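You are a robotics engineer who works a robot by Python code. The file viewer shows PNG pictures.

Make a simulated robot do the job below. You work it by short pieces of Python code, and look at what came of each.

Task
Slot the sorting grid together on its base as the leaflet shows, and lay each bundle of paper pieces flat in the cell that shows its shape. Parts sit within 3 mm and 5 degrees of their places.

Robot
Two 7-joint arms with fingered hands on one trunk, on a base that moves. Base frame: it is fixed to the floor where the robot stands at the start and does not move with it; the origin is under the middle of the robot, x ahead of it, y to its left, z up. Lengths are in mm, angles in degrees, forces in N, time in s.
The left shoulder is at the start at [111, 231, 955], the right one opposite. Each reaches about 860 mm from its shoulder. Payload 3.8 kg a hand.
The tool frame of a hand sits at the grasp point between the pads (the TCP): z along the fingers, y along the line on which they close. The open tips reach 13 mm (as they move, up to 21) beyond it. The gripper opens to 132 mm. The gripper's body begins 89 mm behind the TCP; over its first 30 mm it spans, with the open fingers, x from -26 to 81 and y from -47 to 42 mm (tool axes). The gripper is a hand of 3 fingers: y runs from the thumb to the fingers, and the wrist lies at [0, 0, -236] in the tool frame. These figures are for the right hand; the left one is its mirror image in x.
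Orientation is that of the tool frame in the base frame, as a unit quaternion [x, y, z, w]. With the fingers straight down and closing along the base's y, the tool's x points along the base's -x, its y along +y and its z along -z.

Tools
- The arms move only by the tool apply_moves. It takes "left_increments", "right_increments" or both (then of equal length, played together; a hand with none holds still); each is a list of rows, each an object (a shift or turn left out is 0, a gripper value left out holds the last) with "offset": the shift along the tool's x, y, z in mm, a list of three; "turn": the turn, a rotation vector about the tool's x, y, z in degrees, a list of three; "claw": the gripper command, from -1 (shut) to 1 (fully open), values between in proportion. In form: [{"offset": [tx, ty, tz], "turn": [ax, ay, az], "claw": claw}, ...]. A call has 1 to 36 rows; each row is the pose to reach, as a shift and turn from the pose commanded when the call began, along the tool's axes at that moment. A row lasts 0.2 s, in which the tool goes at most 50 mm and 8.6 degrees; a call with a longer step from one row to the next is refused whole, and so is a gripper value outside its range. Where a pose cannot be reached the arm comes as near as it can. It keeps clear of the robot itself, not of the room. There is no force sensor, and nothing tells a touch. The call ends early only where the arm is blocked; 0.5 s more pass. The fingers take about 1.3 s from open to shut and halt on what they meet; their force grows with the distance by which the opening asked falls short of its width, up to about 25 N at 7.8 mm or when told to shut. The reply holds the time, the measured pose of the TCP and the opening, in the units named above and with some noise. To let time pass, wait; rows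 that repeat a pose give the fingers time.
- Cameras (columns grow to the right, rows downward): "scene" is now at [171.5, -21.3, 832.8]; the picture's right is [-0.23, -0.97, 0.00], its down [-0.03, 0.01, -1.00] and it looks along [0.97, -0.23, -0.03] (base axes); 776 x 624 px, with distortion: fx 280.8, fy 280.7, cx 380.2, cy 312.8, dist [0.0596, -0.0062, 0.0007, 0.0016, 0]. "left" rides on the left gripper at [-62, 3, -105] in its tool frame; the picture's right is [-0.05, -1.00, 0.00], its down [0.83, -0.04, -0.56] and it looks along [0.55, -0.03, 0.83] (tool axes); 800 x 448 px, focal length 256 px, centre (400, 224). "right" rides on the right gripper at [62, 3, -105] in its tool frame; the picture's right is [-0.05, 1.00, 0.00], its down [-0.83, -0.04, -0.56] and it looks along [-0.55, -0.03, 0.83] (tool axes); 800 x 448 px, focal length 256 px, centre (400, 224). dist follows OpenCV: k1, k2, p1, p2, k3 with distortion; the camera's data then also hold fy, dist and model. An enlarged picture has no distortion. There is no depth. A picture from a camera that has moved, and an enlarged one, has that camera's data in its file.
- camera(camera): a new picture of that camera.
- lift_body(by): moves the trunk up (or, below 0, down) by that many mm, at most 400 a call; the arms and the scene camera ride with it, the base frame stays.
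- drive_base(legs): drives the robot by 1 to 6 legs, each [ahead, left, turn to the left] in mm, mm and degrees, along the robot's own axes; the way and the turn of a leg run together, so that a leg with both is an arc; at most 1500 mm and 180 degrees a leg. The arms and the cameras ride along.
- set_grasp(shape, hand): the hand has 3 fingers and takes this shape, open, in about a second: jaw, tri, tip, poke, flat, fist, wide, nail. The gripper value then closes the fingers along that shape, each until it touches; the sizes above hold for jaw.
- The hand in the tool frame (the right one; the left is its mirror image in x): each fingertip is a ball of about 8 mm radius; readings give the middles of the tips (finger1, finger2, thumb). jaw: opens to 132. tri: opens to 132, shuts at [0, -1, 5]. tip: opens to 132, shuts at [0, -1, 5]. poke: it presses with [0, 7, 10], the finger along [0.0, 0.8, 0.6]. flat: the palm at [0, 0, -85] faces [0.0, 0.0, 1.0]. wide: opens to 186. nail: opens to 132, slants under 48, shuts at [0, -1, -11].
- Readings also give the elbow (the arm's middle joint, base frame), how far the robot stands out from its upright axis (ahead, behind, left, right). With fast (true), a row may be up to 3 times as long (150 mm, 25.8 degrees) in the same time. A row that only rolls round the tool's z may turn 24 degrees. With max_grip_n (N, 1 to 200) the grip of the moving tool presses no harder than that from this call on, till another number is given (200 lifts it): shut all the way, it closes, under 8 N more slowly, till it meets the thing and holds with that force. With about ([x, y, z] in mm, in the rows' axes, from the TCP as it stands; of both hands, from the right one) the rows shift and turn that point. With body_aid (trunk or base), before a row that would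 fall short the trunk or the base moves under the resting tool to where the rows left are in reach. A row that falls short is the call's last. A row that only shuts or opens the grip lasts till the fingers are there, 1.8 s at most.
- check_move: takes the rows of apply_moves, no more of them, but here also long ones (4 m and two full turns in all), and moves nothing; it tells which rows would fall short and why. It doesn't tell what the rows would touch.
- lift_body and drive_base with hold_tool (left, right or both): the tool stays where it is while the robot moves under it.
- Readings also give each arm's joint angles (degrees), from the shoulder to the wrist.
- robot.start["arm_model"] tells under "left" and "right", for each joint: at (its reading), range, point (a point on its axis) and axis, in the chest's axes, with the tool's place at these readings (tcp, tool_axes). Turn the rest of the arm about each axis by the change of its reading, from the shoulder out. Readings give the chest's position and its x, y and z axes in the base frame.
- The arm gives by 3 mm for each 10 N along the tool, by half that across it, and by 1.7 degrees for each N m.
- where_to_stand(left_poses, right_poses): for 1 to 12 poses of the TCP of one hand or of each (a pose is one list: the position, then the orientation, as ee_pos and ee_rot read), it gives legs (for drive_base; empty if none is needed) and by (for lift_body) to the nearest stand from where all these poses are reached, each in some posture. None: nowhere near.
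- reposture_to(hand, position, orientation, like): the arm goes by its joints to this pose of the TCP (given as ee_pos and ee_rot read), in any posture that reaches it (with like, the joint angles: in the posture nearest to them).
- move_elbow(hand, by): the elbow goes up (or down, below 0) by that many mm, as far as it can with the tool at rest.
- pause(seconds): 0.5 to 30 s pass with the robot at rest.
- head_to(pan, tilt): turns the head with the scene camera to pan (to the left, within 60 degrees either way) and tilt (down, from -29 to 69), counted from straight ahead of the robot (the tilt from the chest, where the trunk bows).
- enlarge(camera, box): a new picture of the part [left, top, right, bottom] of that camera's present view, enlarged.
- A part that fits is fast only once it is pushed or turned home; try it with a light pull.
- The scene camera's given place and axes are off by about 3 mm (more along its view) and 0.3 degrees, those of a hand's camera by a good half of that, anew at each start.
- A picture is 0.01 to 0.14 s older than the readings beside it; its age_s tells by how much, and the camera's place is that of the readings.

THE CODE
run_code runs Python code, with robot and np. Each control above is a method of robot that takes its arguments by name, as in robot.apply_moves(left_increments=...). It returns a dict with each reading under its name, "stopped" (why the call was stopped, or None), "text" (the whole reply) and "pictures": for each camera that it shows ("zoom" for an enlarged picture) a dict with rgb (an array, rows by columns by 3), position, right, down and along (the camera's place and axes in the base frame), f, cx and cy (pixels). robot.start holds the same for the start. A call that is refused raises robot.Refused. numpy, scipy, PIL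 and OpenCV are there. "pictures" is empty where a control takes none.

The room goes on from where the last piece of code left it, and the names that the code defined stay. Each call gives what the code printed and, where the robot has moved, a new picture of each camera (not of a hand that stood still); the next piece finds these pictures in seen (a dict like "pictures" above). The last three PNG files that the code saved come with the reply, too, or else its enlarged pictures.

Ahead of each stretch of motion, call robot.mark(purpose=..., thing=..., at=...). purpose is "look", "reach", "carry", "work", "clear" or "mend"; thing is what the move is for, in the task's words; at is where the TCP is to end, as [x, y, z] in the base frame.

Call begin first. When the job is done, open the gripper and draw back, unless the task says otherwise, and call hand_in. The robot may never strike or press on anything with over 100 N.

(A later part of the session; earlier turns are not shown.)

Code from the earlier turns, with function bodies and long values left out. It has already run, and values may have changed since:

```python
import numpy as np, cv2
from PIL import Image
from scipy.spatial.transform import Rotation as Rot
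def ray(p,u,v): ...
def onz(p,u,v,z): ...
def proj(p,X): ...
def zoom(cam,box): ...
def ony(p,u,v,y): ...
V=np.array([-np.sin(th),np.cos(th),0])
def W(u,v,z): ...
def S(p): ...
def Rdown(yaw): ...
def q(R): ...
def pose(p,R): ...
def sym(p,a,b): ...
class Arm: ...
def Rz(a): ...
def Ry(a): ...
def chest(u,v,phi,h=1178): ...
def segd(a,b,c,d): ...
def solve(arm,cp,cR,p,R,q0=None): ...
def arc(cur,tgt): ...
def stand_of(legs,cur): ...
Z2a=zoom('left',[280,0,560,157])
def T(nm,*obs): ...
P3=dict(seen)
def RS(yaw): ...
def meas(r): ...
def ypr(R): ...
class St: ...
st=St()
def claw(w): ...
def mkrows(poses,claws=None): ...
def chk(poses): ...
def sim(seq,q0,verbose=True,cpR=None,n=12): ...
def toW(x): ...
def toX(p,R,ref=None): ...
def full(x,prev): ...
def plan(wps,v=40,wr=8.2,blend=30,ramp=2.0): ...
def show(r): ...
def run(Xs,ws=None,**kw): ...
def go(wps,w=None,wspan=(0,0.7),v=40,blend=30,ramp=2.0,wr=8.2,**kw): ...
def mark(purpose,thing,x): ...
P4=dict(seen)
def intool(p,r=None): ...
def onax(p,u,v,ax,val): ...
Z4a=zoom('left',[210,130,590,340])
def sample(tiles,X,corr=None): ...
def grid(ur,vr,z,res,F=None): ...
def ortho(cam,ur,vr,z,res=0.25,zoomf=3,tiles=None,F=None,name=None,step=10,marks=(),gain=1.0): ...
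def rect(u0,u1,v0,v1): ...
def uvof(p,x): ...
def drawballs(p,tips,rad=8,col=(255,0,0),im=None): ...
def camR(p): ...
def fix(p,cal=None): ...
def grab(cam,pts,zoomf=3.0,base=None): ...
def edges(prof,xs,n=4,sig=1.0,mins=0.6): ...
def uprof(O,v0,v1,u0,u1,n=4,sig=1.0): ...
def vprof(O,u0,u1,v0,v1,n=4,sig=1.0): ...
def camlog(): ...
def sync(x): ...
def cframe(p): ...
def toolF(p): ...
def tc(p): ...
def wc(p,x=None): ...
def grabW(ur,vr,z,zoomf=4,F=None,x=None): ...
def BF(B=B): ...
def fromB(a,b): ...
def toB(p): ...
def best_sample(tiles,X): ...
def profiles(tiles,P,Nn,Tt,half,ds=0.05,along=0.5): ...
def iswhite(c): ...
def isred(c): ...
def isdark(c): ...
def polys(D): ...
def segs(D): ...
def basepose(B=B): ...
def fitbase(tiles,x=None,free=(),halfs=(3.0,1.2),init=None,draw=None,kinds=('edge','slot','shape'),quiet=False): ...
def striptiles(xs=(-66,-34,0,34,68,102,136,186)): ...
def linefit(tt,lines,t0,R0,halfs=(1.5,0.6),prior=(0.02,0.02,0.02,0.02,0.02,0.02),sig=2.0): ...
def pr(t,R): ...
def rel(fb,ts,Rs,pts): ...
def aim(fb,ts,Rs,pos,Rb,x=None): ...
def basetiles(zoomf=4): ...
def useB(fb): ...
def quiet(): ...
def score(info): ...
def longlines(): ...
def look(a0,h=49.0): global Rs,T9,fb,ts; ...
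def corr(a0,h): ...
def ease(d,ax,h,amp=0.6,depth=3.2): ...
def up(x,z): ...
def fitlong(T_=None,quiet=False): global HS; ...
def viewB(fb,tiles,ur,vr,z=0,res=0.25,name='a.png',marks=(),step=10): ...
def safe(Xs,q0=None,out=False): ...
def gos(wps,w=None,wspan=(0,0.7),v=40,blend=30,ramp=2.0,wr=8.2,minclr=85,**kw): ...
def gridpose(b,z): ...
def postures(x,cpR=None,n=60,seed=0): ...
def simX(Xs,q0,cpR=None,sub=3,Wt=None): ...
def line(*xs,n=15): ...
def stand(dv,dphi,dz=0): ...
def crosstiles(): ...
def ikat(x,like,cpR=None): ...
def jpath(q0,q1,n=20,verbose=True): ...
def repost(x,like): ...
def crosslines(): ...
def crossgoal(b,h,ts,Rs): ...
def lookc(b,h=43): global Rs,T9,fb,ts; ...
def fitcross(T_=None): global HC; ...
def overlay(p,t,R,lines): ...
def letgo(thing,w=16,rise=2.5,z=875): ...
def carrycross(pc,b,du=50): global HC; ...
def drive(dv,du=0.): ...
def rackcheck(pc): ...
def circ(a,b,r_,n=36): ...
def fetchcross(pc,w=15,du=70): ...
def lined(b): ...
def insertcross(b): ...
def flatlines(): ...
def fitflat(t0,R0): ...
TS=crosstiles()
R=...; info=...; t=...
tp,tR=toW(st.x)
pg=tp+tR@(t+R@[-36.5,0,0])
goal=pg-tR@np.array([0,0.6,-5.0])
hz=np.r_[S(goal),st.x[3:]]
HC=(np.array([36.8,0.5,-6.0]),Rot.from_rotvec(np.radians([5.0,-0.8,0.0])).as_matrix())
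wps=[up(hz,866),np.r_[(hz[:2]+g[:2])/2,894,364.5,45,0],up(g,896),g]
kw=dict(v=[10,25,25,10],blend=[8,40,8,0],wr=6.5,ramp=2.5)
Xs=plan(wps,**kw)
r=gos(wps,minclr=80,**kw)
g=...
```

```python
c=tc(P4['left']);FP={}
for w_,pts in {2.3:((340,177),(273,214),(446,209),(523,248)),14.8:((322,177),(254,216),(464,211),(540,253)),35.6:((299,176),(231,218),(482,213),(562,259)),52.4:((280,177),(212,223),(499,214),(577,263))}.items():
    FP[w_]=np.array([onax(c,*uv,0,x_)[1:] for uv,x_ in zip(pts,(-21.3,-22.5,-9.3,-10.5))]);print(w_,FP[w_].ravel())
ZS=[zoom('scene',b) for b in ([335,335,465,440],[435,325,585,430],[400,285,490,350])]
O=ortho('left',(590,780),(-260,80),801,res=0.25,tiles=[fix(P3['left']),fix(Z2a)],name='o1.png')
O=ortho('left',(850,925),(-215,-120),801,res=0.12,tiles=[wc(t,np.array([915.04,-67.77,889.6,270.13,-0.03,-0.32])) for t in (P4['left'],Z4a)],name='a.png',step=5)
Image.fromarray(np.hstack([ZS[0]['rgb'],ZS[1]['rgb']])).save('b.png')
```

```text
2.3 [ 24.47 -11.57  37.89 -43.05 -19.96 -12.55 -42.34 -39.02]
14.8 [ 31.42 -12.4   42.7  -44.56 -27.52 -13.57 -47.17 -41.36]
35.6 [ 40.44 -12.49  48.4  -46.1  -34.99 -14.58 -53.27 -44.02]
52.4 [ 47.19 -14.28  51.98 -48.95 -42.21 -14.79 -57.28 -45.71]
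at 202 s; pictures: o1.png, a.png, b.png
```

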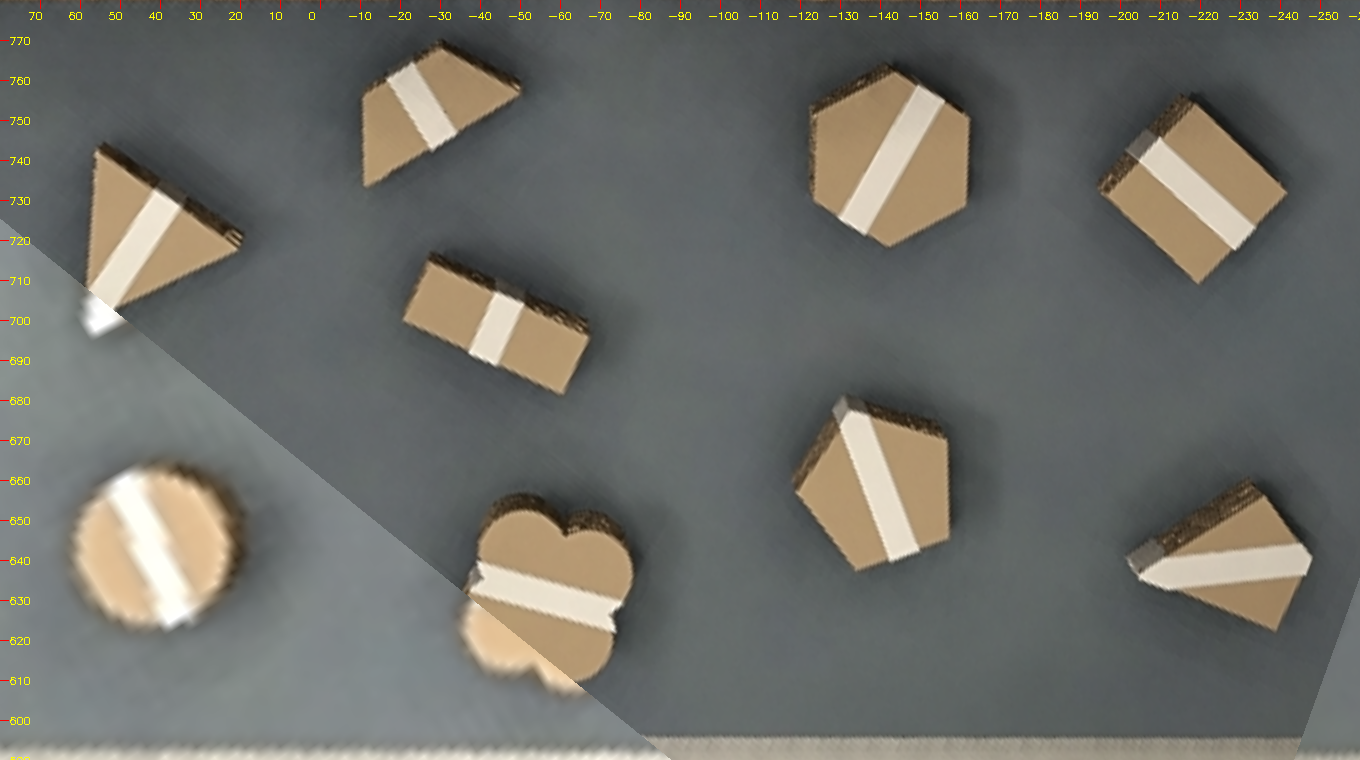

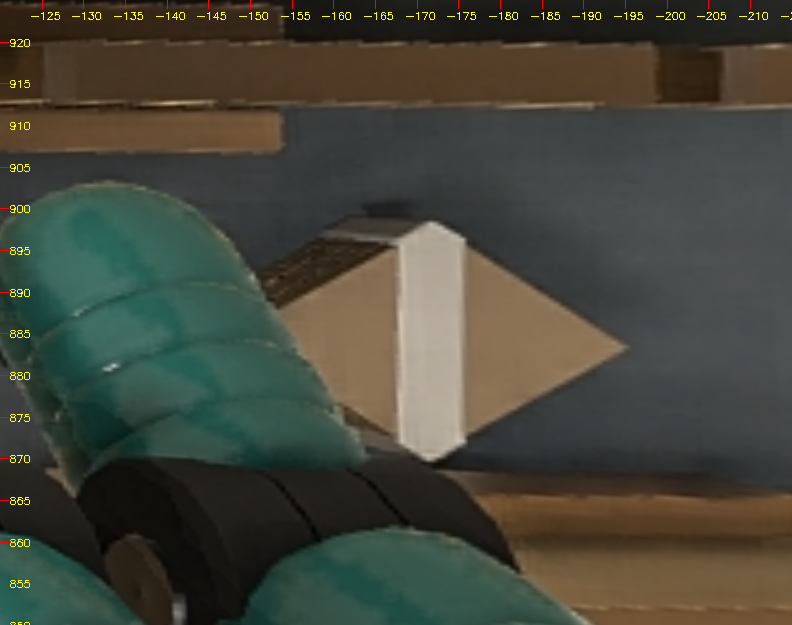

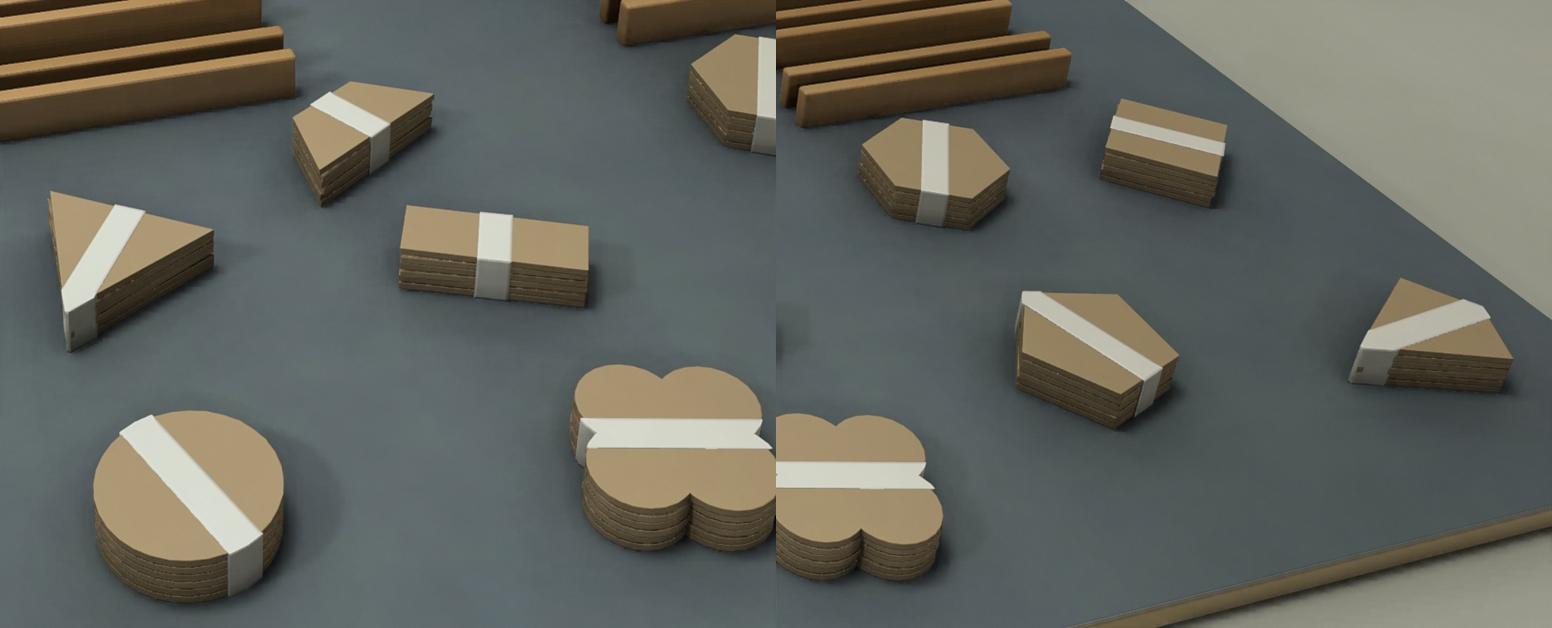

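```python
def regpoly(n,R,a0=0):return [(R*np.cos(np.radians(a0+360*i/n)),R*np.sin(np.radians(a0+360*i/n))) for i in range(n)]
def cloverpts(R=10.8,c=8.3):
    P=[];h=np.sqrt(R*R-c*c);al=np.degrees(np.arctan2(h,c))
    for k in range(4):
        Rk=Rz(90*k)[:2,:2]
        for t in np.linspace(-90+al,180-al,14)[:-1]:P.append(Rk@np.array([c+R*np.cos(np.radians(t)),c+R*np.sin(np.radians(t))]))
    return P
SH=dict(diamond=[(13.9,0),(0,24),(-13.9,0),(0,-24)],pentagon=regpoly(5,21),triangle=regpoly(3,25),square=[(16,16),(-16,16),(-16,-16),(16,-16)],hexagon=regpoly(6,22.3,30),
 clover=cloverpts(),circle=regpoly(48,18.8),rectangle=[(7.8,22),(-7.8,22),(-7.8,-22),(7.8,-22)],trapezoid=[(10,11.5),(-10,23),(-10,-23),(10,-11.5)],kite=[(18,0),(8,16.8),(-25,0),(8,-16.8)])
SH={k:np.array(v,float) for k,v in SH.items()}
CELL=dict(diamond=(34,-136),pentagon=(34,-68),triangle=(34,0),square=(34,68),hexagon=(34,136),clover=(-34,-136),circle=(-34,-68),rectangle=(-34,0),trapezoid=(-34,68),kite=(-34,136))
def pdist(poly,p):
    a=poly;e=np.roll(poly,-1,0)-a;s=np.clip(((p-a)*e).sum(1)/(e*e).sum(1),0,1);c=a+s[:,None]*e;d=np.linalg.norm(p-c,axis=1);i=d.argmin();return d[i],c[i],s[i]
def touch(poly,o,d):
    for y in np.arange(45,0,-0.1):
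        D,c,s=pdist(poly,o+d*y)
        if D<=8:n=(o+d*y-c)/D;return y,np.degrees(np.arctan2(d[0]*n[1]-d[1]*n[0],d@n)),s in(0,1)
    return None
def grasp(nm,th,s=0.):
    """th: way from thumb to fingers in the bundle's frame; s: shift along the tool's x"""
    d=np.array([np.cos(np.radians(th)),np.sin(np.radians(th))]);x=np.array([-d[1],d[0]])
    f1=touch(SH[nm],x*(s-12),d);f2=touch(SH[nm],x*(s+12),d);t=touch(SH[nm],x*s,-d)
    if None in(f1,f2,t):return None
    yf=(f1[0]+f2[0])/2;c=(yf-t[0])/2
    return dict(d=d,x=x,tcp=x*s+d*(c+0.3),y=(f1[0]-c,f2[0]-c,t[0]+c),w=yf+t[0]-16,n=(f1[1],f2[1],t[1]),vertex=(f1[2],f2[2],t[2]))
def handpts(ys):
    P=[]
    for x_,y0,sg in((-12,ys[0],1),(12,ys[1],1),(0,ys[2],-1)):
        if sg>0:tip=(y0,5.5);dj=(y0+np.interp(y0,[8,16,26,34],[16,15,14.4,13]),-12.5);mj=(y0+np.interp(y0,[8,16,26,34],[29.6,26.4,22.4,17.8]),-46)
        else:tip=(y0,4.3);dj=(y0+np.interp(y0,[9,17,26,36],[11,10.3,8.6,6.5]),-14);mj=(y0+np.interp(y0,[9,17,26,36],[33,30,27,21.6]),-43)
        for a,b,r0,r1 in((tip,dj,8,8),(dj,mj,8.5,9.5)):
            for t in np.linspace(0,1,9):P.append((x_,sg*(a[0]+(b[0]-a[0])*t),a[1]+(b[1]-a[1])*t,r0+(r1-r0)*t))
        for xx in(-5,5):
            for an in np.arange(0,6.28,0.785):P.append((x_+xx,sg*(dj[0]+4.3*np.cos(an)),dj[1]+4.3*np.sin(an),4.5))
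    return np.array(P)
def wallgap(g,ztcp,extra=2.5):
    P=handpts(np.array(g['y'])+extra);ab=g['tcp']+P[:,:1]*g['x']+P[:,1:2]*g['d'];z=ztcp-P[:,2]
    dh=np.maximum(np.abs(np.abs(ab)-34)-3,0).min(1);return (np.hypot(dh,np.maximum(z-40,0))-P[:,3]).min()
def lowest(g,margin=1.5,extra=2.5):
    z=60.
    while z>14 and wallgap(g,z-0.5,extra)>margin:z-=0.5
    return z
for nm,opts in dict(diamond=[(30,0),(30,3),(30,-3),(210,0),(150,0),(330,0)],pentagon=[(0,0),(72,0),(144,0),(216,0),(288,0)],triangle=[(0,0),(120,0),(240,0)],square=[(0,0),(90,0),(45,0)],hexagon=[(0,0),(60,0),(120,0)],clover=[(0,0),(90,0),(45,0)],circle=[(0,0),(45,0),(20,0)],rectangle=[(0,0),(180,0)],trapezoid=[(180,0),(0,0)],kite=[(180,0),(60,0),(62,3),(62,-3),(55,0),(70,0)]).items():
    for th,s in opts:
        g=grasp(nm,th,s)
        if g:print(nm,th,s,'w %.1f'%g['w'],'y',np.round(g['y'],1),'n',np.round(g['n']),[int(v) for v in g['vertex']],'tcp',g['tcp'].round(1),'drop %.1f'%(lowest(g)-13.5))
for nm,(pz,a,b) in dict(circle=(0,(190,561),(190,601)),rect=(0,(587,270),(586,306)),rail=(0,(294,66),(294,98))).items():
    p=onz(ZS[pz],*b,790);o,d=ray(ZS[pz],*a);t=np.linalg.norm((p-o)[:2])/np.linalg.norm(d[:2]);print(nm,'height',(o+d*t)[2]-790)
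```

```text
diamond 30 0 w 23.1 y [18.6 20.4 19.5] n [-39.   0.   0.] [1, 0, 0] tcp [-0.1 -0.1] drop 39.0
diamond 30 3 w 23.8 y [19.8 20.1 19.9] n [-15.   0.   0.] [1, 0, 0] tcp [-1.3  2.7] drop 39.0
diamond 30 -3 w 21.0 y [15.5 21.5 18.5] n [-60.   0.   0.] [0, 0, 0] tcp [ 0.5 -3.2] drop 36.0
diamond 210 0 w 23.1 y [18.6 20.4 19.5] n [-39.   0.   0.] [1, 0, 0] tcp [0.1 0.1] drop 39.0
diamond 150 0 w 23.1 y [20.4 18.6 19.5] n [-0. 39. -0.] [0, 1, 0] tcp [ 0.1 -0.1] drop 39.0
diamond 330 0 w 23.1 y [20.4 18.6 19.5] n [-0. 39. -0.] [0, 1, 0] tcp [-0.1  0.1] drop 39.0
pentagon 0 0 w 31.0 y [23.5 23.5 23.5] n [-36.  36.   0.] [0, 0, 0] tcp [-1.1  0. ] drop 39.5
pentagon 72 0 w 31.0 y [23.5 23.5 23.5] n [-36.  36.   0.] [0, 0, 0] tcp [-0.3 -1. ] drop 41.0
pentagon 144 0 w 31.0 y [23.5 23.5 23.5] n [-36.  36.   0.] [0, 0, 0] tcp [ 0.9 -0.6] drop 41.0
pentagon 216 0 w 31.0 y [23.5 23.5 23.5] n [-36.  36.   0.] [0, 0, 0] tcp [0.9 0.6] drop 41.0
pentagon 288 0 w 31.0 y [23.5 23.5 23.5] n [-36.  36.   0.] [0, 0, 0] tcp [-0.3  1. ] drop 41.0
triangle 0 0 w 24.7 y [20.3 20.3 20.3] n [-60.  60.  -0.] [0, 0, 0] tcp [0.1 0. ] drop 37.5
triangle 120 0 w 24.7 y [20.3 20.3 20.3] n [-60.  60.   0.] [0, 0, 0] tcp [-0.1  0.1] drop 40.5
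triangle 240 0 w 24.7 y [20.3 20.3 20.3] n [-60.  60.   0.] [0, 0, 0] tcp [-0.1 -0.1] drop 40.5
square 0 0 w 32.0 y [24. 24. 24.] n [ 0.  0. -0.] [0, 0, 0] tcp [0.3 0. ] drop 41.0
square 90 0 w 32.0 y [24. 24. 24.] n [ 0. -0.  0.] [0, 0, 0] tcp [0.  0.3] drop 41.0
square 45 0 w 36.5 y [26.2 26.2 26.2] n [-45.  45.  -0.] [0, 0, 1] tcp [-2.9 -2.9] drop 40.5
hexagon 0 0 w 38.5 y [27.2 27.2 27.2] n [-6.  6. -0.] [1, 1, 0] tcp [0.2 0. ] drop 41.5
hexagon 60 0 w 38.5 y [27.2 27.2 27.2] n [-6.  6. -0.] [1, 1, 0] tcp [0.1 0.2] drop 42.0
hexagon 120 0 w 38.5 y [27.2 27.2 27.2] n [-6.  6. -0.] [1, 1, 0] tcp [-0.1  0.2] drop 42.0
clover 0 0 w 35.6 y [25.8 25.8 25.8] n [-16.  16.  28.] [1, 1, 0] tcp [1.1 0. ] drop 41.5
clover 90 0 w 35.6 y [25.8 25.8 25.8] n [-16.  16.  28.] [1, 1, 0] tcp [0.  1.1] drop 41.5
clover 45 0 w 40.5 y [28.2 28.2 28.2] n [-44.  44.   0.] [0, 0, 0] tcp [-1.3 -1.3] drop 41.5
circle 0 0 w 34.7 y [25.3 25.3 25.3] n [-26.  26.   0.] [0, 0, 1] tcp [-1.2  0. ] drop 40.5
circle 45 0 w 34.7 y [25.3 25.3 25.3] n [-26.  26.   0.] [0, 0, 1] tcp [-0.8 -0.8] drop 41.0
circle 20 0 w 34.6 y [25.3 25.3 25.3] n [-25.  29.  -1.] [1, 0, 0] tcp [-1.  -0.4] drop 41.5
rectangle 0 0 w 15.6 y [15.8 15.8 15.8] n [ 0.  0. -0.] [0, 0, 0] tcp [0.3 0. ] drop 32.0
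rectangle 180 0 w 15.6 y [15.8 15.8 15.8] n [ 0. -0.  0.] [0, 0, 0] tcp [-0.3  0. ] drop 32.0
trapezoid 180 0 w 20.0 y [18. 18. 18.] n [ 0. -0.  0.] [0, 0, 0] tcp [-0.3  0. ] drop 34.5
trapezoid 0 0 w 19.9 y [17.9 17.9 17.9] n [-4.  4. -0.] [1, 1, 0] tcp [0.2 0. ] drop 34.5
kite 180 0 w 29.0 y [22.5 22.5 22.5] n [-63.  63.  -0.] [0, 0, 1] tcp [ 3.2 -0. ] drop 40.0
kite 60 0 w 21.8 y [20.5 17.4 18.9] n [-29.  57.   3.] [0, 0, 0] tcp [-0.  -0.1] drop 37.5
kite 62 3 w 20.3 y [23.  13.3 18.2] n [-31.  55.   1.] [0, 0, 0] tcp [-3.   0.7] drop 33.5
kite 62 -3 w 22.7 y [18.1 20.6 19.4] n [-31.  55.   1.] [0, 0, 0] tcp [ 2.9 -1. ] drop 39.5
kite 55 0 w 22.9 y [20.3 18.6 19.5] n [-24.  62.   8.] [0, 0, 0] tcp [0.2 0.2] drop 39.0
kite 70 0 w 21.3 y [21.1 16.1 18.6] n [-39.  47.  -7.] [0, 0, 0] tcp [-0.2 -0.4] drop 35.0
circle height 11.264115882174792
rect height 10.96411483869963
rail height 10.911551601213887
at 202 s; pictures: none, as the robot has not moved
```

```python
import inspect
r,x0=letgo('cross strip')
r=go([np.r_[x0[:2],880,x0[3],-3,0]],v=25)
print(st.r['left_joint angles'])
```

```text
t 203.2 stop None | meas [905.84 345.92 829.9  365.07  -6.13   1.17] | err [-0.89  0.06 -2.31  0.07  0.3   0.26] | w 13.8 | q [  82.  121. -127.  102.  -67.   36.  135.] elb [ 737.  489. 1284.] clr 146 chest z 1182
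t 204.5 stop None | meas [906.61 344.65 880.1  364.91  -3.09   0.19] | err [-0.11 -1.21  0.1  -0.09 -0.09  0.19] | w 16.8 | q [  81.  126. -116.  104.  -72.   49.  139.] elb [ 720.  511. 1297.] clr 169 chest z 1182
[81.3, 126.2, -116.4, 104.3, -71.5, 48.8, 139.1]
at 204 s; pictures: scene, left
```

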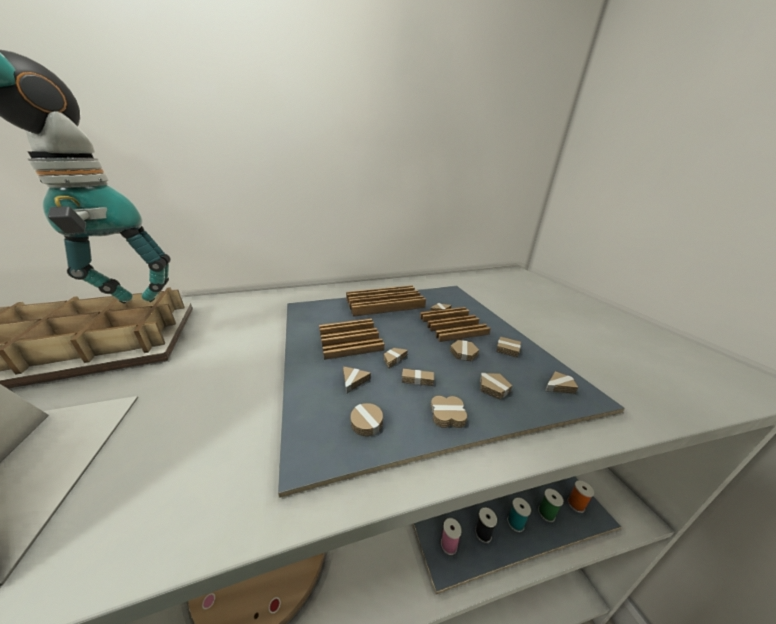

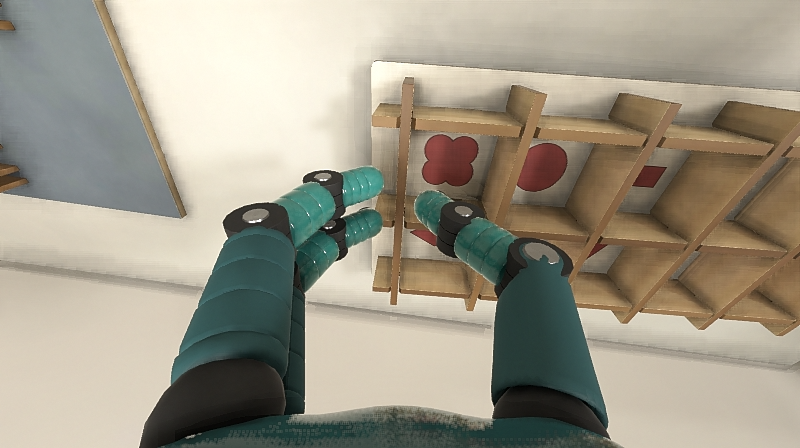

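```python
for nm,ths in dict(diamond=[(0,0),(30,0),(30,3),(30,-3),(210,3),(210,-3),(180,0)],pentagon=[(0,0),(180,0),(36,0),(72,0),(108,0),(144,0)],triangle=[(0,0),(180,0),(60,0),(120,0)]).items():
    for th,s in ths:
        g=grasp(nm,th,s)
        if g: print(nm,th,s,'w %.1f'%g['w'],'tcp',g['tcp'].round(1),'y',np.round(g['y'],1),'n',np.round(g['n']),g['vertex'],'low',lowest(g))
cp_,cR_=np.array(st.r['chest position']),np.array(st.r['chest axes']).T
q0=np.radians(st.r['left_joint angles'])
for dv in(-80,-100,-120):
    cpR=(cp_+dv*V,cR_);x0=st.x+[0,dv,0,0,0,0]
    a=np.array([884,-172,870,270,0,0.]);b=up(a,812);c=np.array([912,-192,812,270,0,0.]);d=np.array([912,-192,802,300,0,0.])
    e=np.r_[fromB(34,-136),880,304.5,0,0];f=up(e,845)
    qq=q0;out=[]
    for p,q in zip([x0,a,b,c,d,up(d,880),e],[a,b,c,d,up(d,880),e,f]):
        qq,mc,me,el=simX(line(p,q),qq,cpR);out.append((mc,me));
        print(dv,q.round(),np.degrees(qq).round(),mc,me,el)
```

```text
diamond 0 0 w 22.0 tcp [-2.6  0. ] y [19. 19. 19.] n [-30.  30.  -0.] (False, False, True) low 51.0
diamond 30 0 w 23.1 tcp [-0.1 -0.1] y [18.6 20.4 19.5] n [-39.   0.   0.] (True, False, False) low 52.5
diamond 30 3 w 23.8 tcp [-1.3  2.7] y [19.8 20.1 19.9] n [-15.   0.   0.] (True, False, False) low 52.5
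diamond 30 -3 w 21.0 tcp [ 0.5 -3.2] y [15.5 21.5 18.5] n [-60.   0.   0.] (False, False, False) low 49.5
diamond 210 3 w 23.8 tcp [ 1.3 -2.7] y [19.8 20.1 19.9] n [-15.   0.   0.] (True, False, False) low 52.5
diamond 210 -3 w 21.0 tcp [-0.5  3.2] y [15.5 21.5 18.5] n [-60.   0.   0.] (False, False, False) low 49.5
diamond 180 0 w 22.0 tcp [ 2.6 -0. ] y [19. 19. 19.] n [-30.  30.  -0.] (False, False, True) low 51.0
pentagon 0 0 w 31.0 tcp [-1.1  0. ] y [23.5 23.5 23.5] n [-36.  36.   0.] (False, False, False) low 53.0
pentagon 180 0 w 37.9 tcp [ 1.8 -0. ] y [26.9 26.9 26.9] n [-0. -0. -0.] (False, False, True) low 54.5
pentagon 36 0 w 37.9 tcp [-1.4 -1. ] y [26.9 26.9 26.9] n [-0.  0.  0.] (False, False, True) low 55.0
pentagon 72 0 w 31.0 tcp [-0.3 -1. ] y [23.5 23.5 23.5] n [-36.  36.   0.] (False, False, False) low 54.5
pentagon 108 0 w 37.9 tcp [ 0.5 -1.7] y [26.9 26.9 26.9] n [-0. -0.  0.] (False, False, True) low 55.0
pentagon 144 0 w 31.0 tcp [ 0.9 -0.6] y [23.5 23.5 23.5] n [-36.  36.   0.] (False, False, False) low 54.5
triangle 0 0 w 24.7 tcp [0.1 0. ] y [20.3 20.3 20.3] n [-60.  60.  -0.] (False, False, False) low 51.0
triangle 180 0 w 37.5 tcp [ 6. -0.] y [26.7 26.7 26.7] n [-0. -0. -0.] (False, False, True) low 54.0
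triangle 60 0 w 37.5 tcp [-3.  -5.2] y [26.7 26.7 26.7] n [ 0. -0.  0.] (False, False, True) low 54.0
triangle 120 0 w 24.7 tcp [-0.1  0.1] y [20.3 20.3 20.3] n [-60.  60.   0.] (False, False, False) low 54.0
-80 [ 884. -172.  870.  270.    0.    0.] [  88.   60. -100.   59.  -70.   68.   74.] 174 0.0 [ 780.   89. 1208.]
-80 [ 884. -172.  812.  270.    0.    0.] [  82.   56. -100.   54.  -70.   63.   72.] 234 0.0 [ 773.   76. 1173.]
-80 [ 912. -192.  812.  270.    0.    0.] [ 80.  46. -97.  31. -66.  69.  60.] 234 0.0 [ 745.   38. 1143.]
-80 [ 912. -192.  802.  300.    0.    0.] [ 80.  44. -99.  28. -64.  69.  88.] 247 0.0 [ 740.   33. 1135.]
-80 [ 912. -192.  880.  300.    0.    0.] [  88.   53. -100.   41.  -65.   73.   94.] 247 0.0 [ 762.   55. 1194.]
-80 [974. 386. 880. 304.   0.   0.] [  76.  122. -125.   78.  -48.   51.   46.] 198 0.0 [ 732.  412. 1290.]
-80 [974. 386. 845. 304.   0.   0.] [  76.  116. -133.   76.  -40.   44.   41.] 187 0.0 [ 749.  393. 1279.]
-100 [ 884. -172.  870.  270.    0.    0.] [  88.   64. -101.   65.  -71.   66.   75.] 176 0.0 [ 788.   89. 1216.]
-100 [ 884. -172.  812.  270.    0.    0.] [  83.   60. -101.   60.  -71.   61.   74.] 242 0.0 [ 783.   76. 1182.]
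-100 [ 912. -192.  812.  270.    0.    0.] [ 81.  52. -99.  42. -67.  66.  64.] 243 0.0 [ 765.   44. 1158.]
-100 [ 912. -192.  802.  300.    0.    0.] [  80.   51. -101.   40.  -65.   65.   93.] 252 0.0 [ 762.   40. 1153.]
-100 [ 912. -192.  880.  300.    0.    0.] [  89.   58. -102.   50.  -66.   70.   97.] 253 0.0 [ 775.   58. 1206.]
-100 [974. 386. 880. 304.   0.   0.] [  78.  122. -129.   76.  -46.   51.   42.] 197 0.0 [ 730.  396. 1289.]
-100 [974. 386. 845. 304.   0.   0.] [  79.  116. -138.   74.  -37.   44.   36.] 186 0.0 [ 748.  375. 1277.]
-120 [ 884. -172.  870.  270.    0.    0.] [  88.   68. -102.   70.  -71.   65.   77.] 179 0.0 [ 794.   88. 1223.]
-120 [ 884. -172.  812.  270.    0.    0.] [  83.   64. -102.   65.  -72.   60.   75.] 251 0.0 [ 790.   74. 1190.]
-120 [ 912. -192.  812.  270.    0.    0.] [  81.   57. -100.   50.  -68.   64.   66.] 251 0.0 [ 778.   46. 1170.]
-120 [ 912. -192.  802.  300.    0.    0.] [  81.   56. -102.   49.  -66.   62.   95.] 259 0.0 [ 775.   41. 1166.]
-120 [ 912. -192.  880.  300.    0.    0.] [  89.   63. -103.   57.  -67.   68.   99.] 261 0.0 [ 784.   59. 1215.]
-120 [974. 386. 880. 304.   0.   0.] [  80.  122. -132.   73.  -44.   51.   38.] 195 0.0 [ 728.  379. 1286.]
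-120 [974. 386. 845. 304.   0.   0.] [  82.  116. -144.   71.  -32.   45.   31.] 185 0.0 [ 748.  357. 1275.]
at 204 s; pictures: none, as the robot has not moved
```

```python
xa=np.array([890,-172,850,270,0,0.])
mark('reach','diamond bundle',xa)
r=drive(-100)
mid=np.array([895,20,885,305,0,0.])
Xs=plan([mid,up(xa,872)+[0,25,0,3,0,0],xa],v=45,blend=[80,25,0]);print(len(Xs),safe(Xs))
r=gos([mid,up(xa,872)+[0,25,0,3,0,0],xa],w=2,wspan=(0.2,0.8),v=45,blend=[80,25,0])
tiles=grabW((840,940),(-225,-120),799.5,zoomf=5)
o=ortho('left',(840,950),(-230,-110),799.5,res=0.15,tiles=tiles,name='a.png')
```

```text
stand [265.3  113.96   0.  ] -61.699999999999996 moved [ -0.33 -99.81  -1.4   -0.11   0.11  -0.  ]
t 206.0 stop None | meas [906.29 244.84 878.7  364.8   -2.97   0.18] | err [-0.11 -1.21 -1.3  -0.09  0.03  0.18] | w 16.8 | q [  81.  126. -116.  104.  -71.   49.  139.] elb [ 720.  407. 1296.] clr 173 chest z 1182
14 (174, np.float64(0.0), array([  86.,   63., -101.,   63.,  -70.,   65.,   74.]), array([ 788.,   84., 1204.]))
t 209.3 stop None | meas [ 888.44 -171.89  850.6   269.97    0.02    0.16] | err [-1.56  0.11  0.6  -0.03  0.02  0.16] | w 0.2 | q [  86.   64. -100.   64.  -72.   65.   75.] elb [ 789.   85. 1200.] clr 242 chest z 1180
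at 209 s; pictures: scene, right, left, a.png
```

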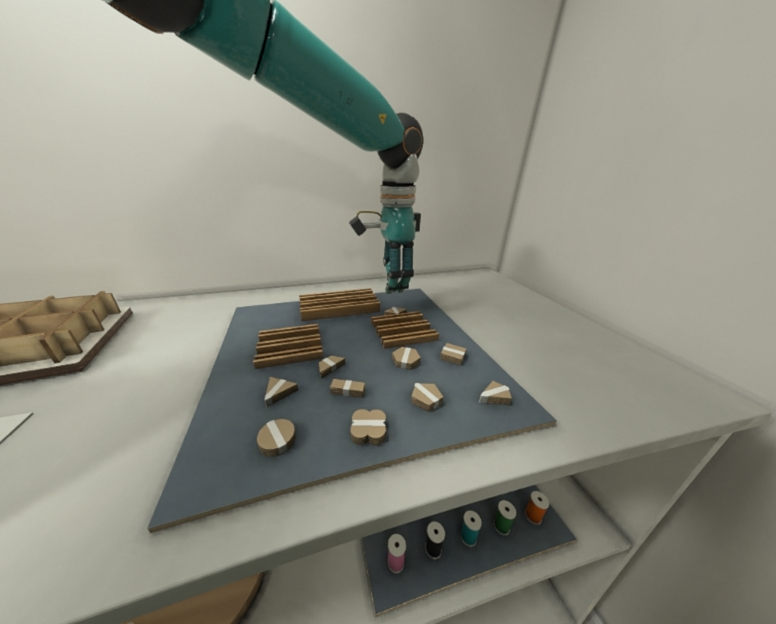

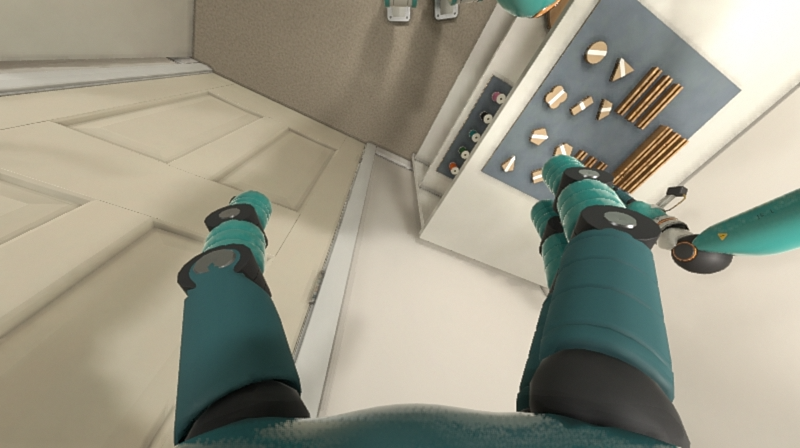

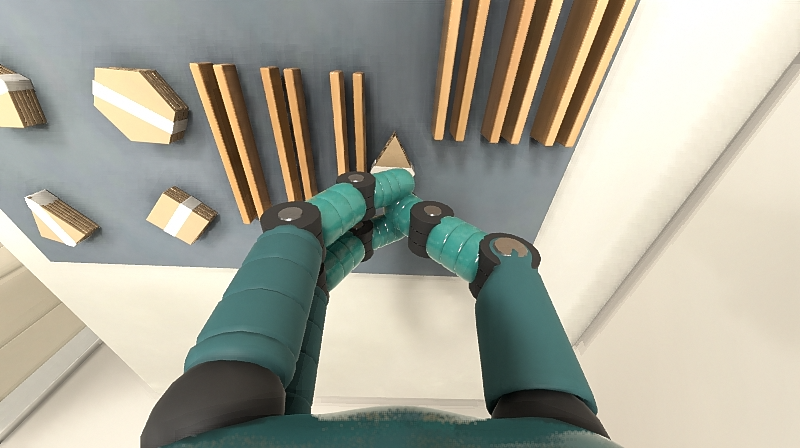

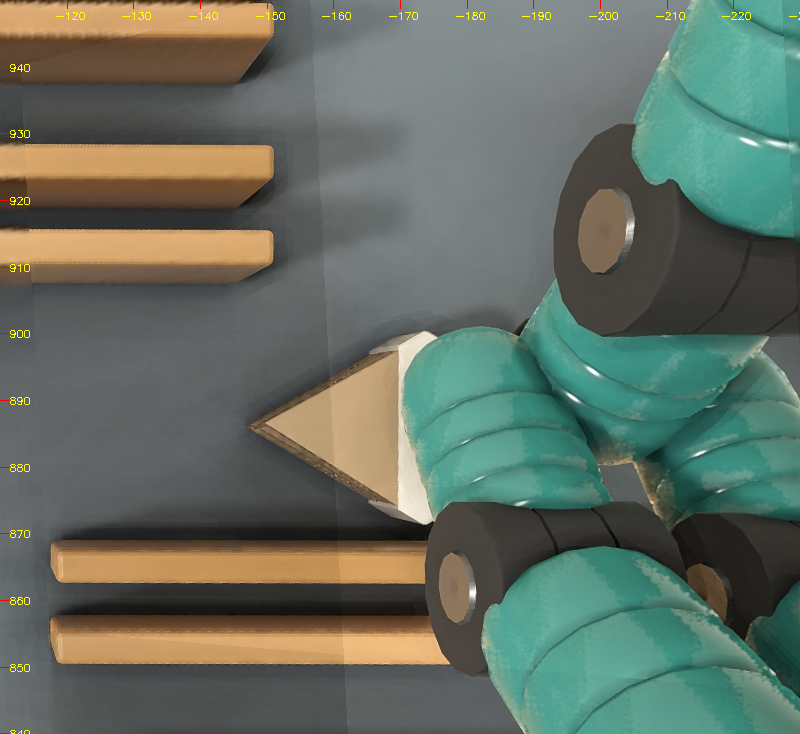

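```python
print([k for k in st.r if k.startswith('left')])
for k in st.r:
    if 'tip' in k and k.startswith('left'):print(k,st.r[k])
def tipsT(r=None):
    r=r or st.r;k=[k for k in r if 'tip' in k and k.startswith('left')][0];T=r[k]
    T=np.array(list(T.values()) if isinstance(T,dict) else T,float);return T
T=tipsT();p,R=meas(st.r);print(T, ((T-p)@R).round(1))
tl=grabW((700,780),(-250,-110),799.5,zoomf=5)
o=ortho('left',(690,780),(-255,-105),799.5,res=0.15,tiles=tl,name='a.png')
view1=dict(tiles=tl,x=st.x.copy(),dt=tiles)
```

```text
['left_ee_pos', 'left_ee_rot', 'left_grip_width', 'left_shape', 'left_fingertips', 'left_joint angles', 'left_elbow', "left joints allow a turn about the tool's z of"]
left_fingertips [[-11.2, 1.0, 4.2], [12.0, 1.7, 2.7], [0.3, -1.3, 2.6]]
[[-11.2   1.    4.2]
 [ 12.    1.7   2.7]
 [  0.3  -1.3   2.6]] [[-172.5  899.9  845.7]
 [-178.   877.4  847.1]
 [-172.6  888.2  847.3]]
at 209 s; pictures: a.png
```

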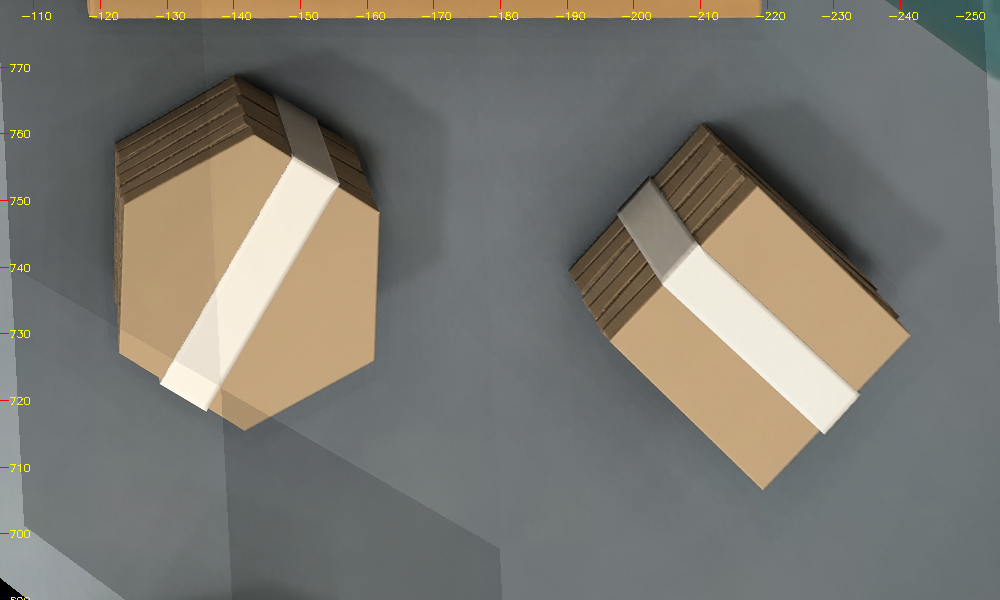

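```python
xa=np.array([909,-174,820,270,0,0.])
mark('reach','diamond bundle',up(xa,811))
r=gos([xa],w=32,wspan=(0,0.8),v=14)
print(tipsT())
tiles=grabW((860,915),(-205,-140),799.5,zoomf=5)
o=ortho('left',(840,950),(-230,-110),799.5,res=0.15,tiles=tiles,name='b.png')
tl=grabW((700,780),(-250,-110),799.5,zoomf=5)
o=ortho('left',(690,780),(-255,-105),799.5,res=0.15,tiles=tl,name='a.png')
```

```text
t 210.7 stop None | meas [ 908.79 -176.8   819.1   270.13   -0.07    0.09] | err [-0.21 -2.8  -0.9   0.13 -0.07  0.09] | w 31.6 | q [ 82.  59. -98.  53. -70.  65.  69.] elb [ 784.   69. 1174.] clr 242 chest z 1180
[[-12.1  23.1   5. ]
 [ 12.7  22.9   4.1]
 [ -0.4 -24.6   3.8]]
at 211 s; pictures: scene, left, b.png, a.png
```

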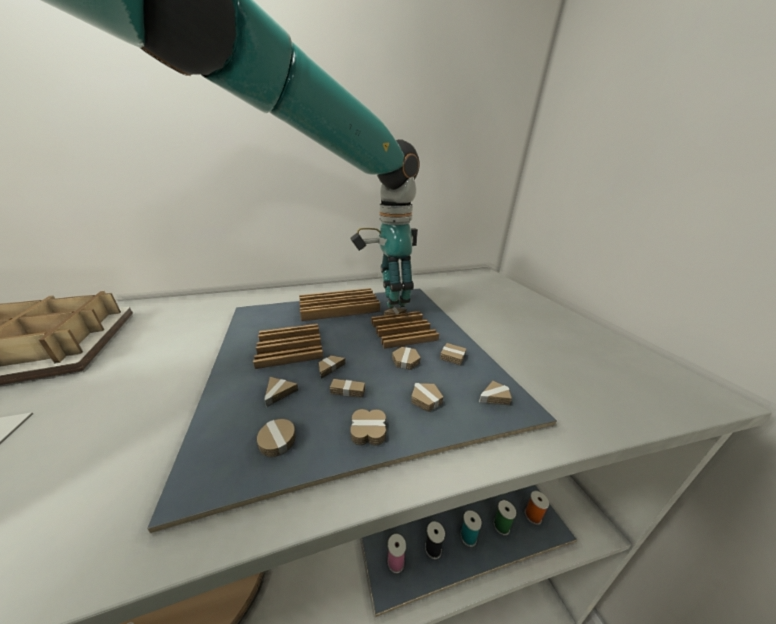

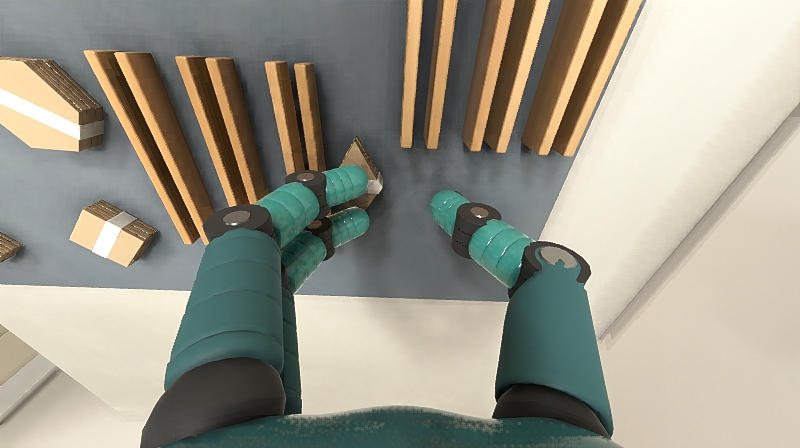

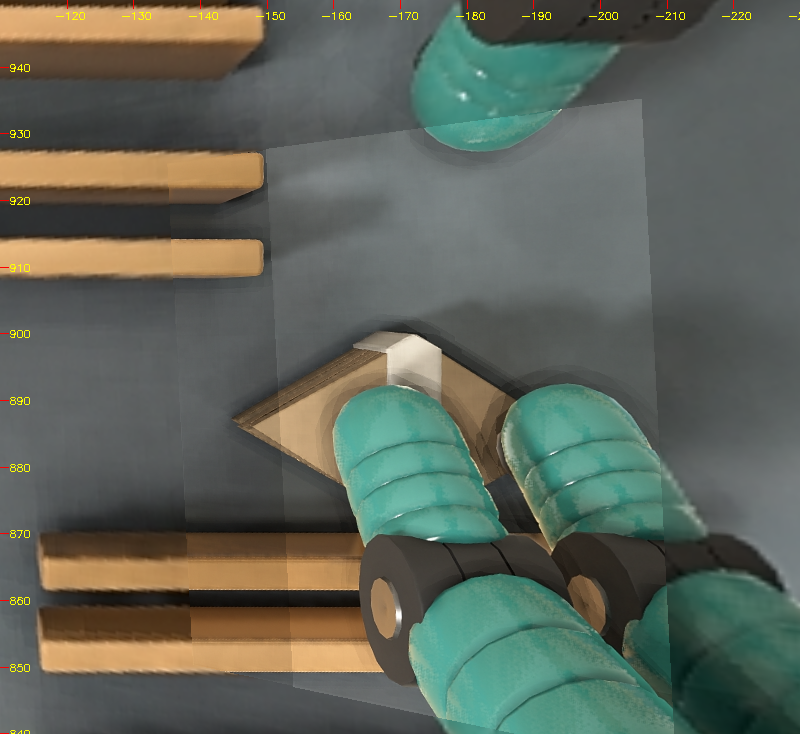

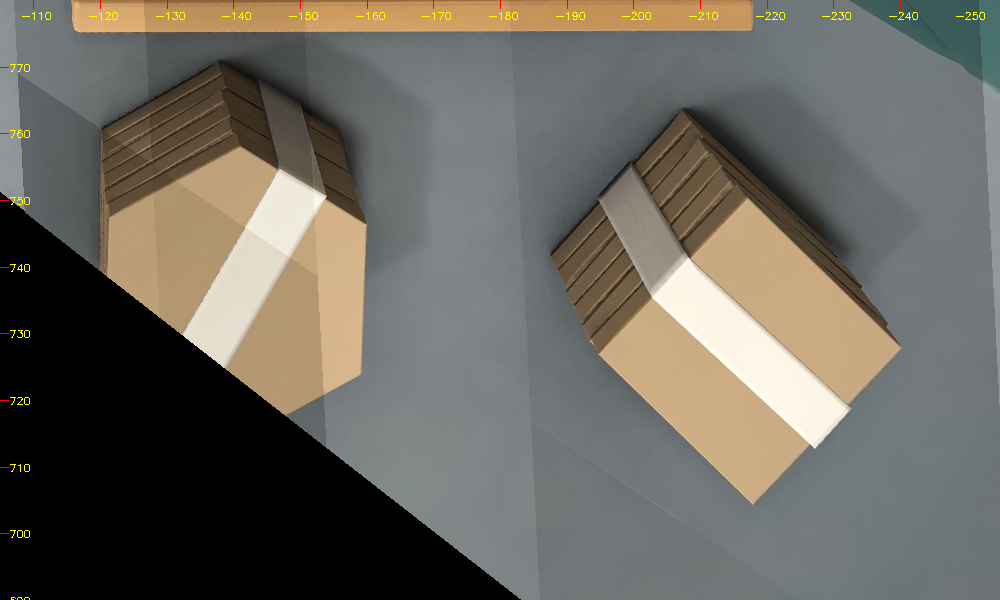

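```python
x1=np.array([908.5,-172,809.8,270,0,0.]);x2=x1+[22,-8,0,0,0,0]
mark('work','diamond bundle',x2)
Xs=np.vstack([plan([x1],v=5,ramp=1.0)])
s0=st.x.copy();st.x=x1.copy();X2=plan([x2],v=5,ramp=1.5);st.x=x2.copy();X3=plan([x2+[0,0,7,0,0,0]],v=5,ramp=0.5);st.x=s0
Xs=np.vstack([Xs,X2,X3]);print(len(Xs),safe(Xs),chk([toW(x) for x in Xs]).split('\n')[0])
r=run(Xs)
tiles=grabW((870,935),(-215,-140),799.5,zoomf=5)
o=ortho('left',(840,950),(-230,-110),799.5,res=0.15,tiles=tiles,name='b.png')
```

```text
13 (240, np.float64(0.0), array([ 81.,  55., -97.,  42., -68.,  67.,  61.]), array([ 773.,   52., 1157.])) every row is in reach
t 213.6 stop None | meas [ 931.65 -181.49  815.9   270.13    0.      0.  ] | err [ 1.15 -1.49 -0.9   0.13  0.    0.  ] | w 31.9 | q [ 80.  53. -98.  39. -66.  67.  60.] elb [ 771.   47. 1155.] clr 249 chest z 1183
at 214 s; pictures: scene, left, b.png
```

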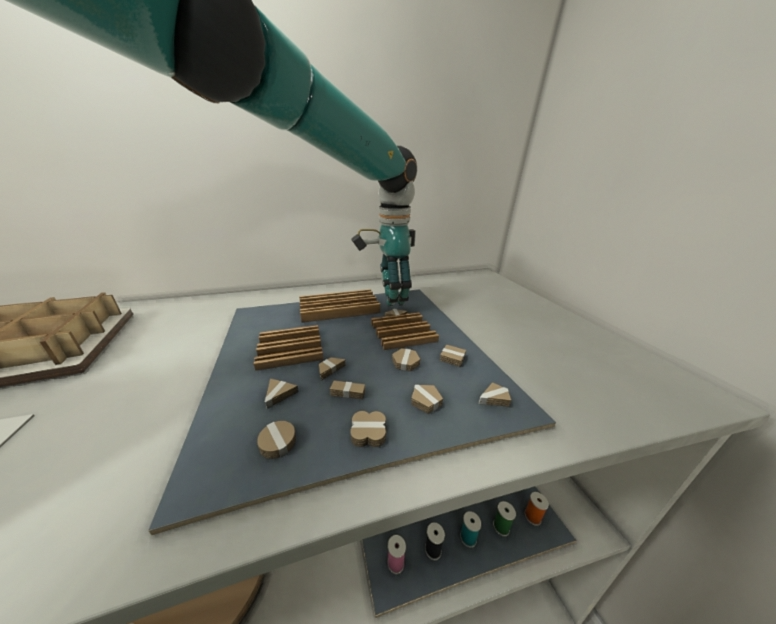

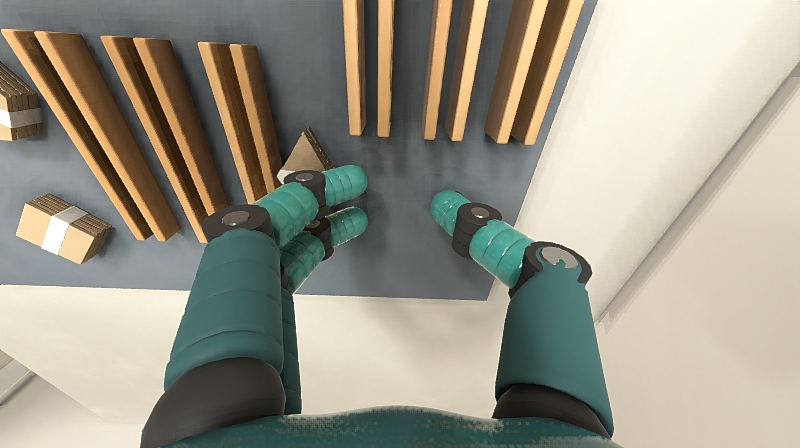

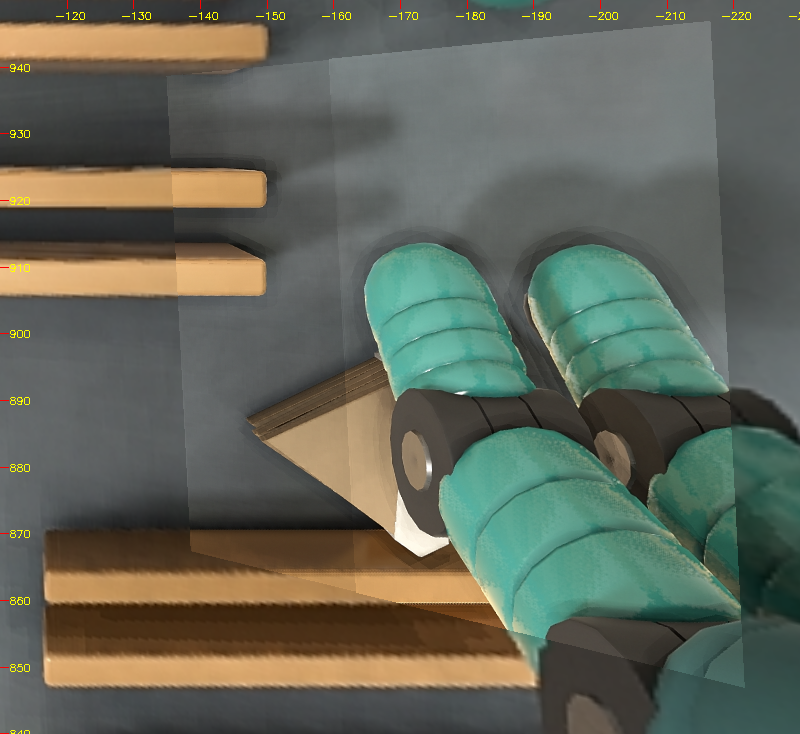

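```python
g=grasp('diamond',90,0);print(g,lowest(g))
xa=np.array([882,-179,826,172,0,0.])
mark('reach','diamond bundle',up(xa,802))
wps=[np.array([922,-180,832,255,0,0.]),np.array([890,-179,832,187,0,0.]),xa]
Xs=plan(wps,v=30,blend=25);print(len(Xs),safe(Xs))
r=gos(wps,w=50,wspan=(0.1,0.7),v=30,blend=25)
tiles=grabW((855,910),(-215,-135),799.5,zoomf=5)
o=ortho('left',(840,930),(-235,-115),799.5,res=0.15,tiles=tiles,name='b.png')
```

```text
{'d': array([0., 1.]), 'x': array([-1.,  0.]), 'tcp': array([-0. , -6.1]), 'y': (np.float64(25.599999999999724), np.float64(25.599999999999724), np.float64(25.599999999999724)), 'w': np.float64(35.19999999999945), 'n': (np.float64(-59.92200745913641), np.float64(59.92200745913641), np.float64(-1.0525063947802556e-14)), 'vertex': (False, False, True)} 54.0
14 (239, np.float64(0.0), array([ 81.,  60., -94.,  60., -76.,  66., -22.]), array([ 786.,   79., 1178.]))
t 216.9 stop None | meas [ 882.49 -181.02  824.7   171.86    0.17   -0.38] | err [ 0.49 -2.02 -1.3  -0.14  0.17 -0.38] | w 49.1 | q [ 80.  60. -92.  61. -77.  66. -22.] elb [ 786.   82. 1173.] clr 238 chest z 1183
at 217 s; pictures: scene, left, b.png
```

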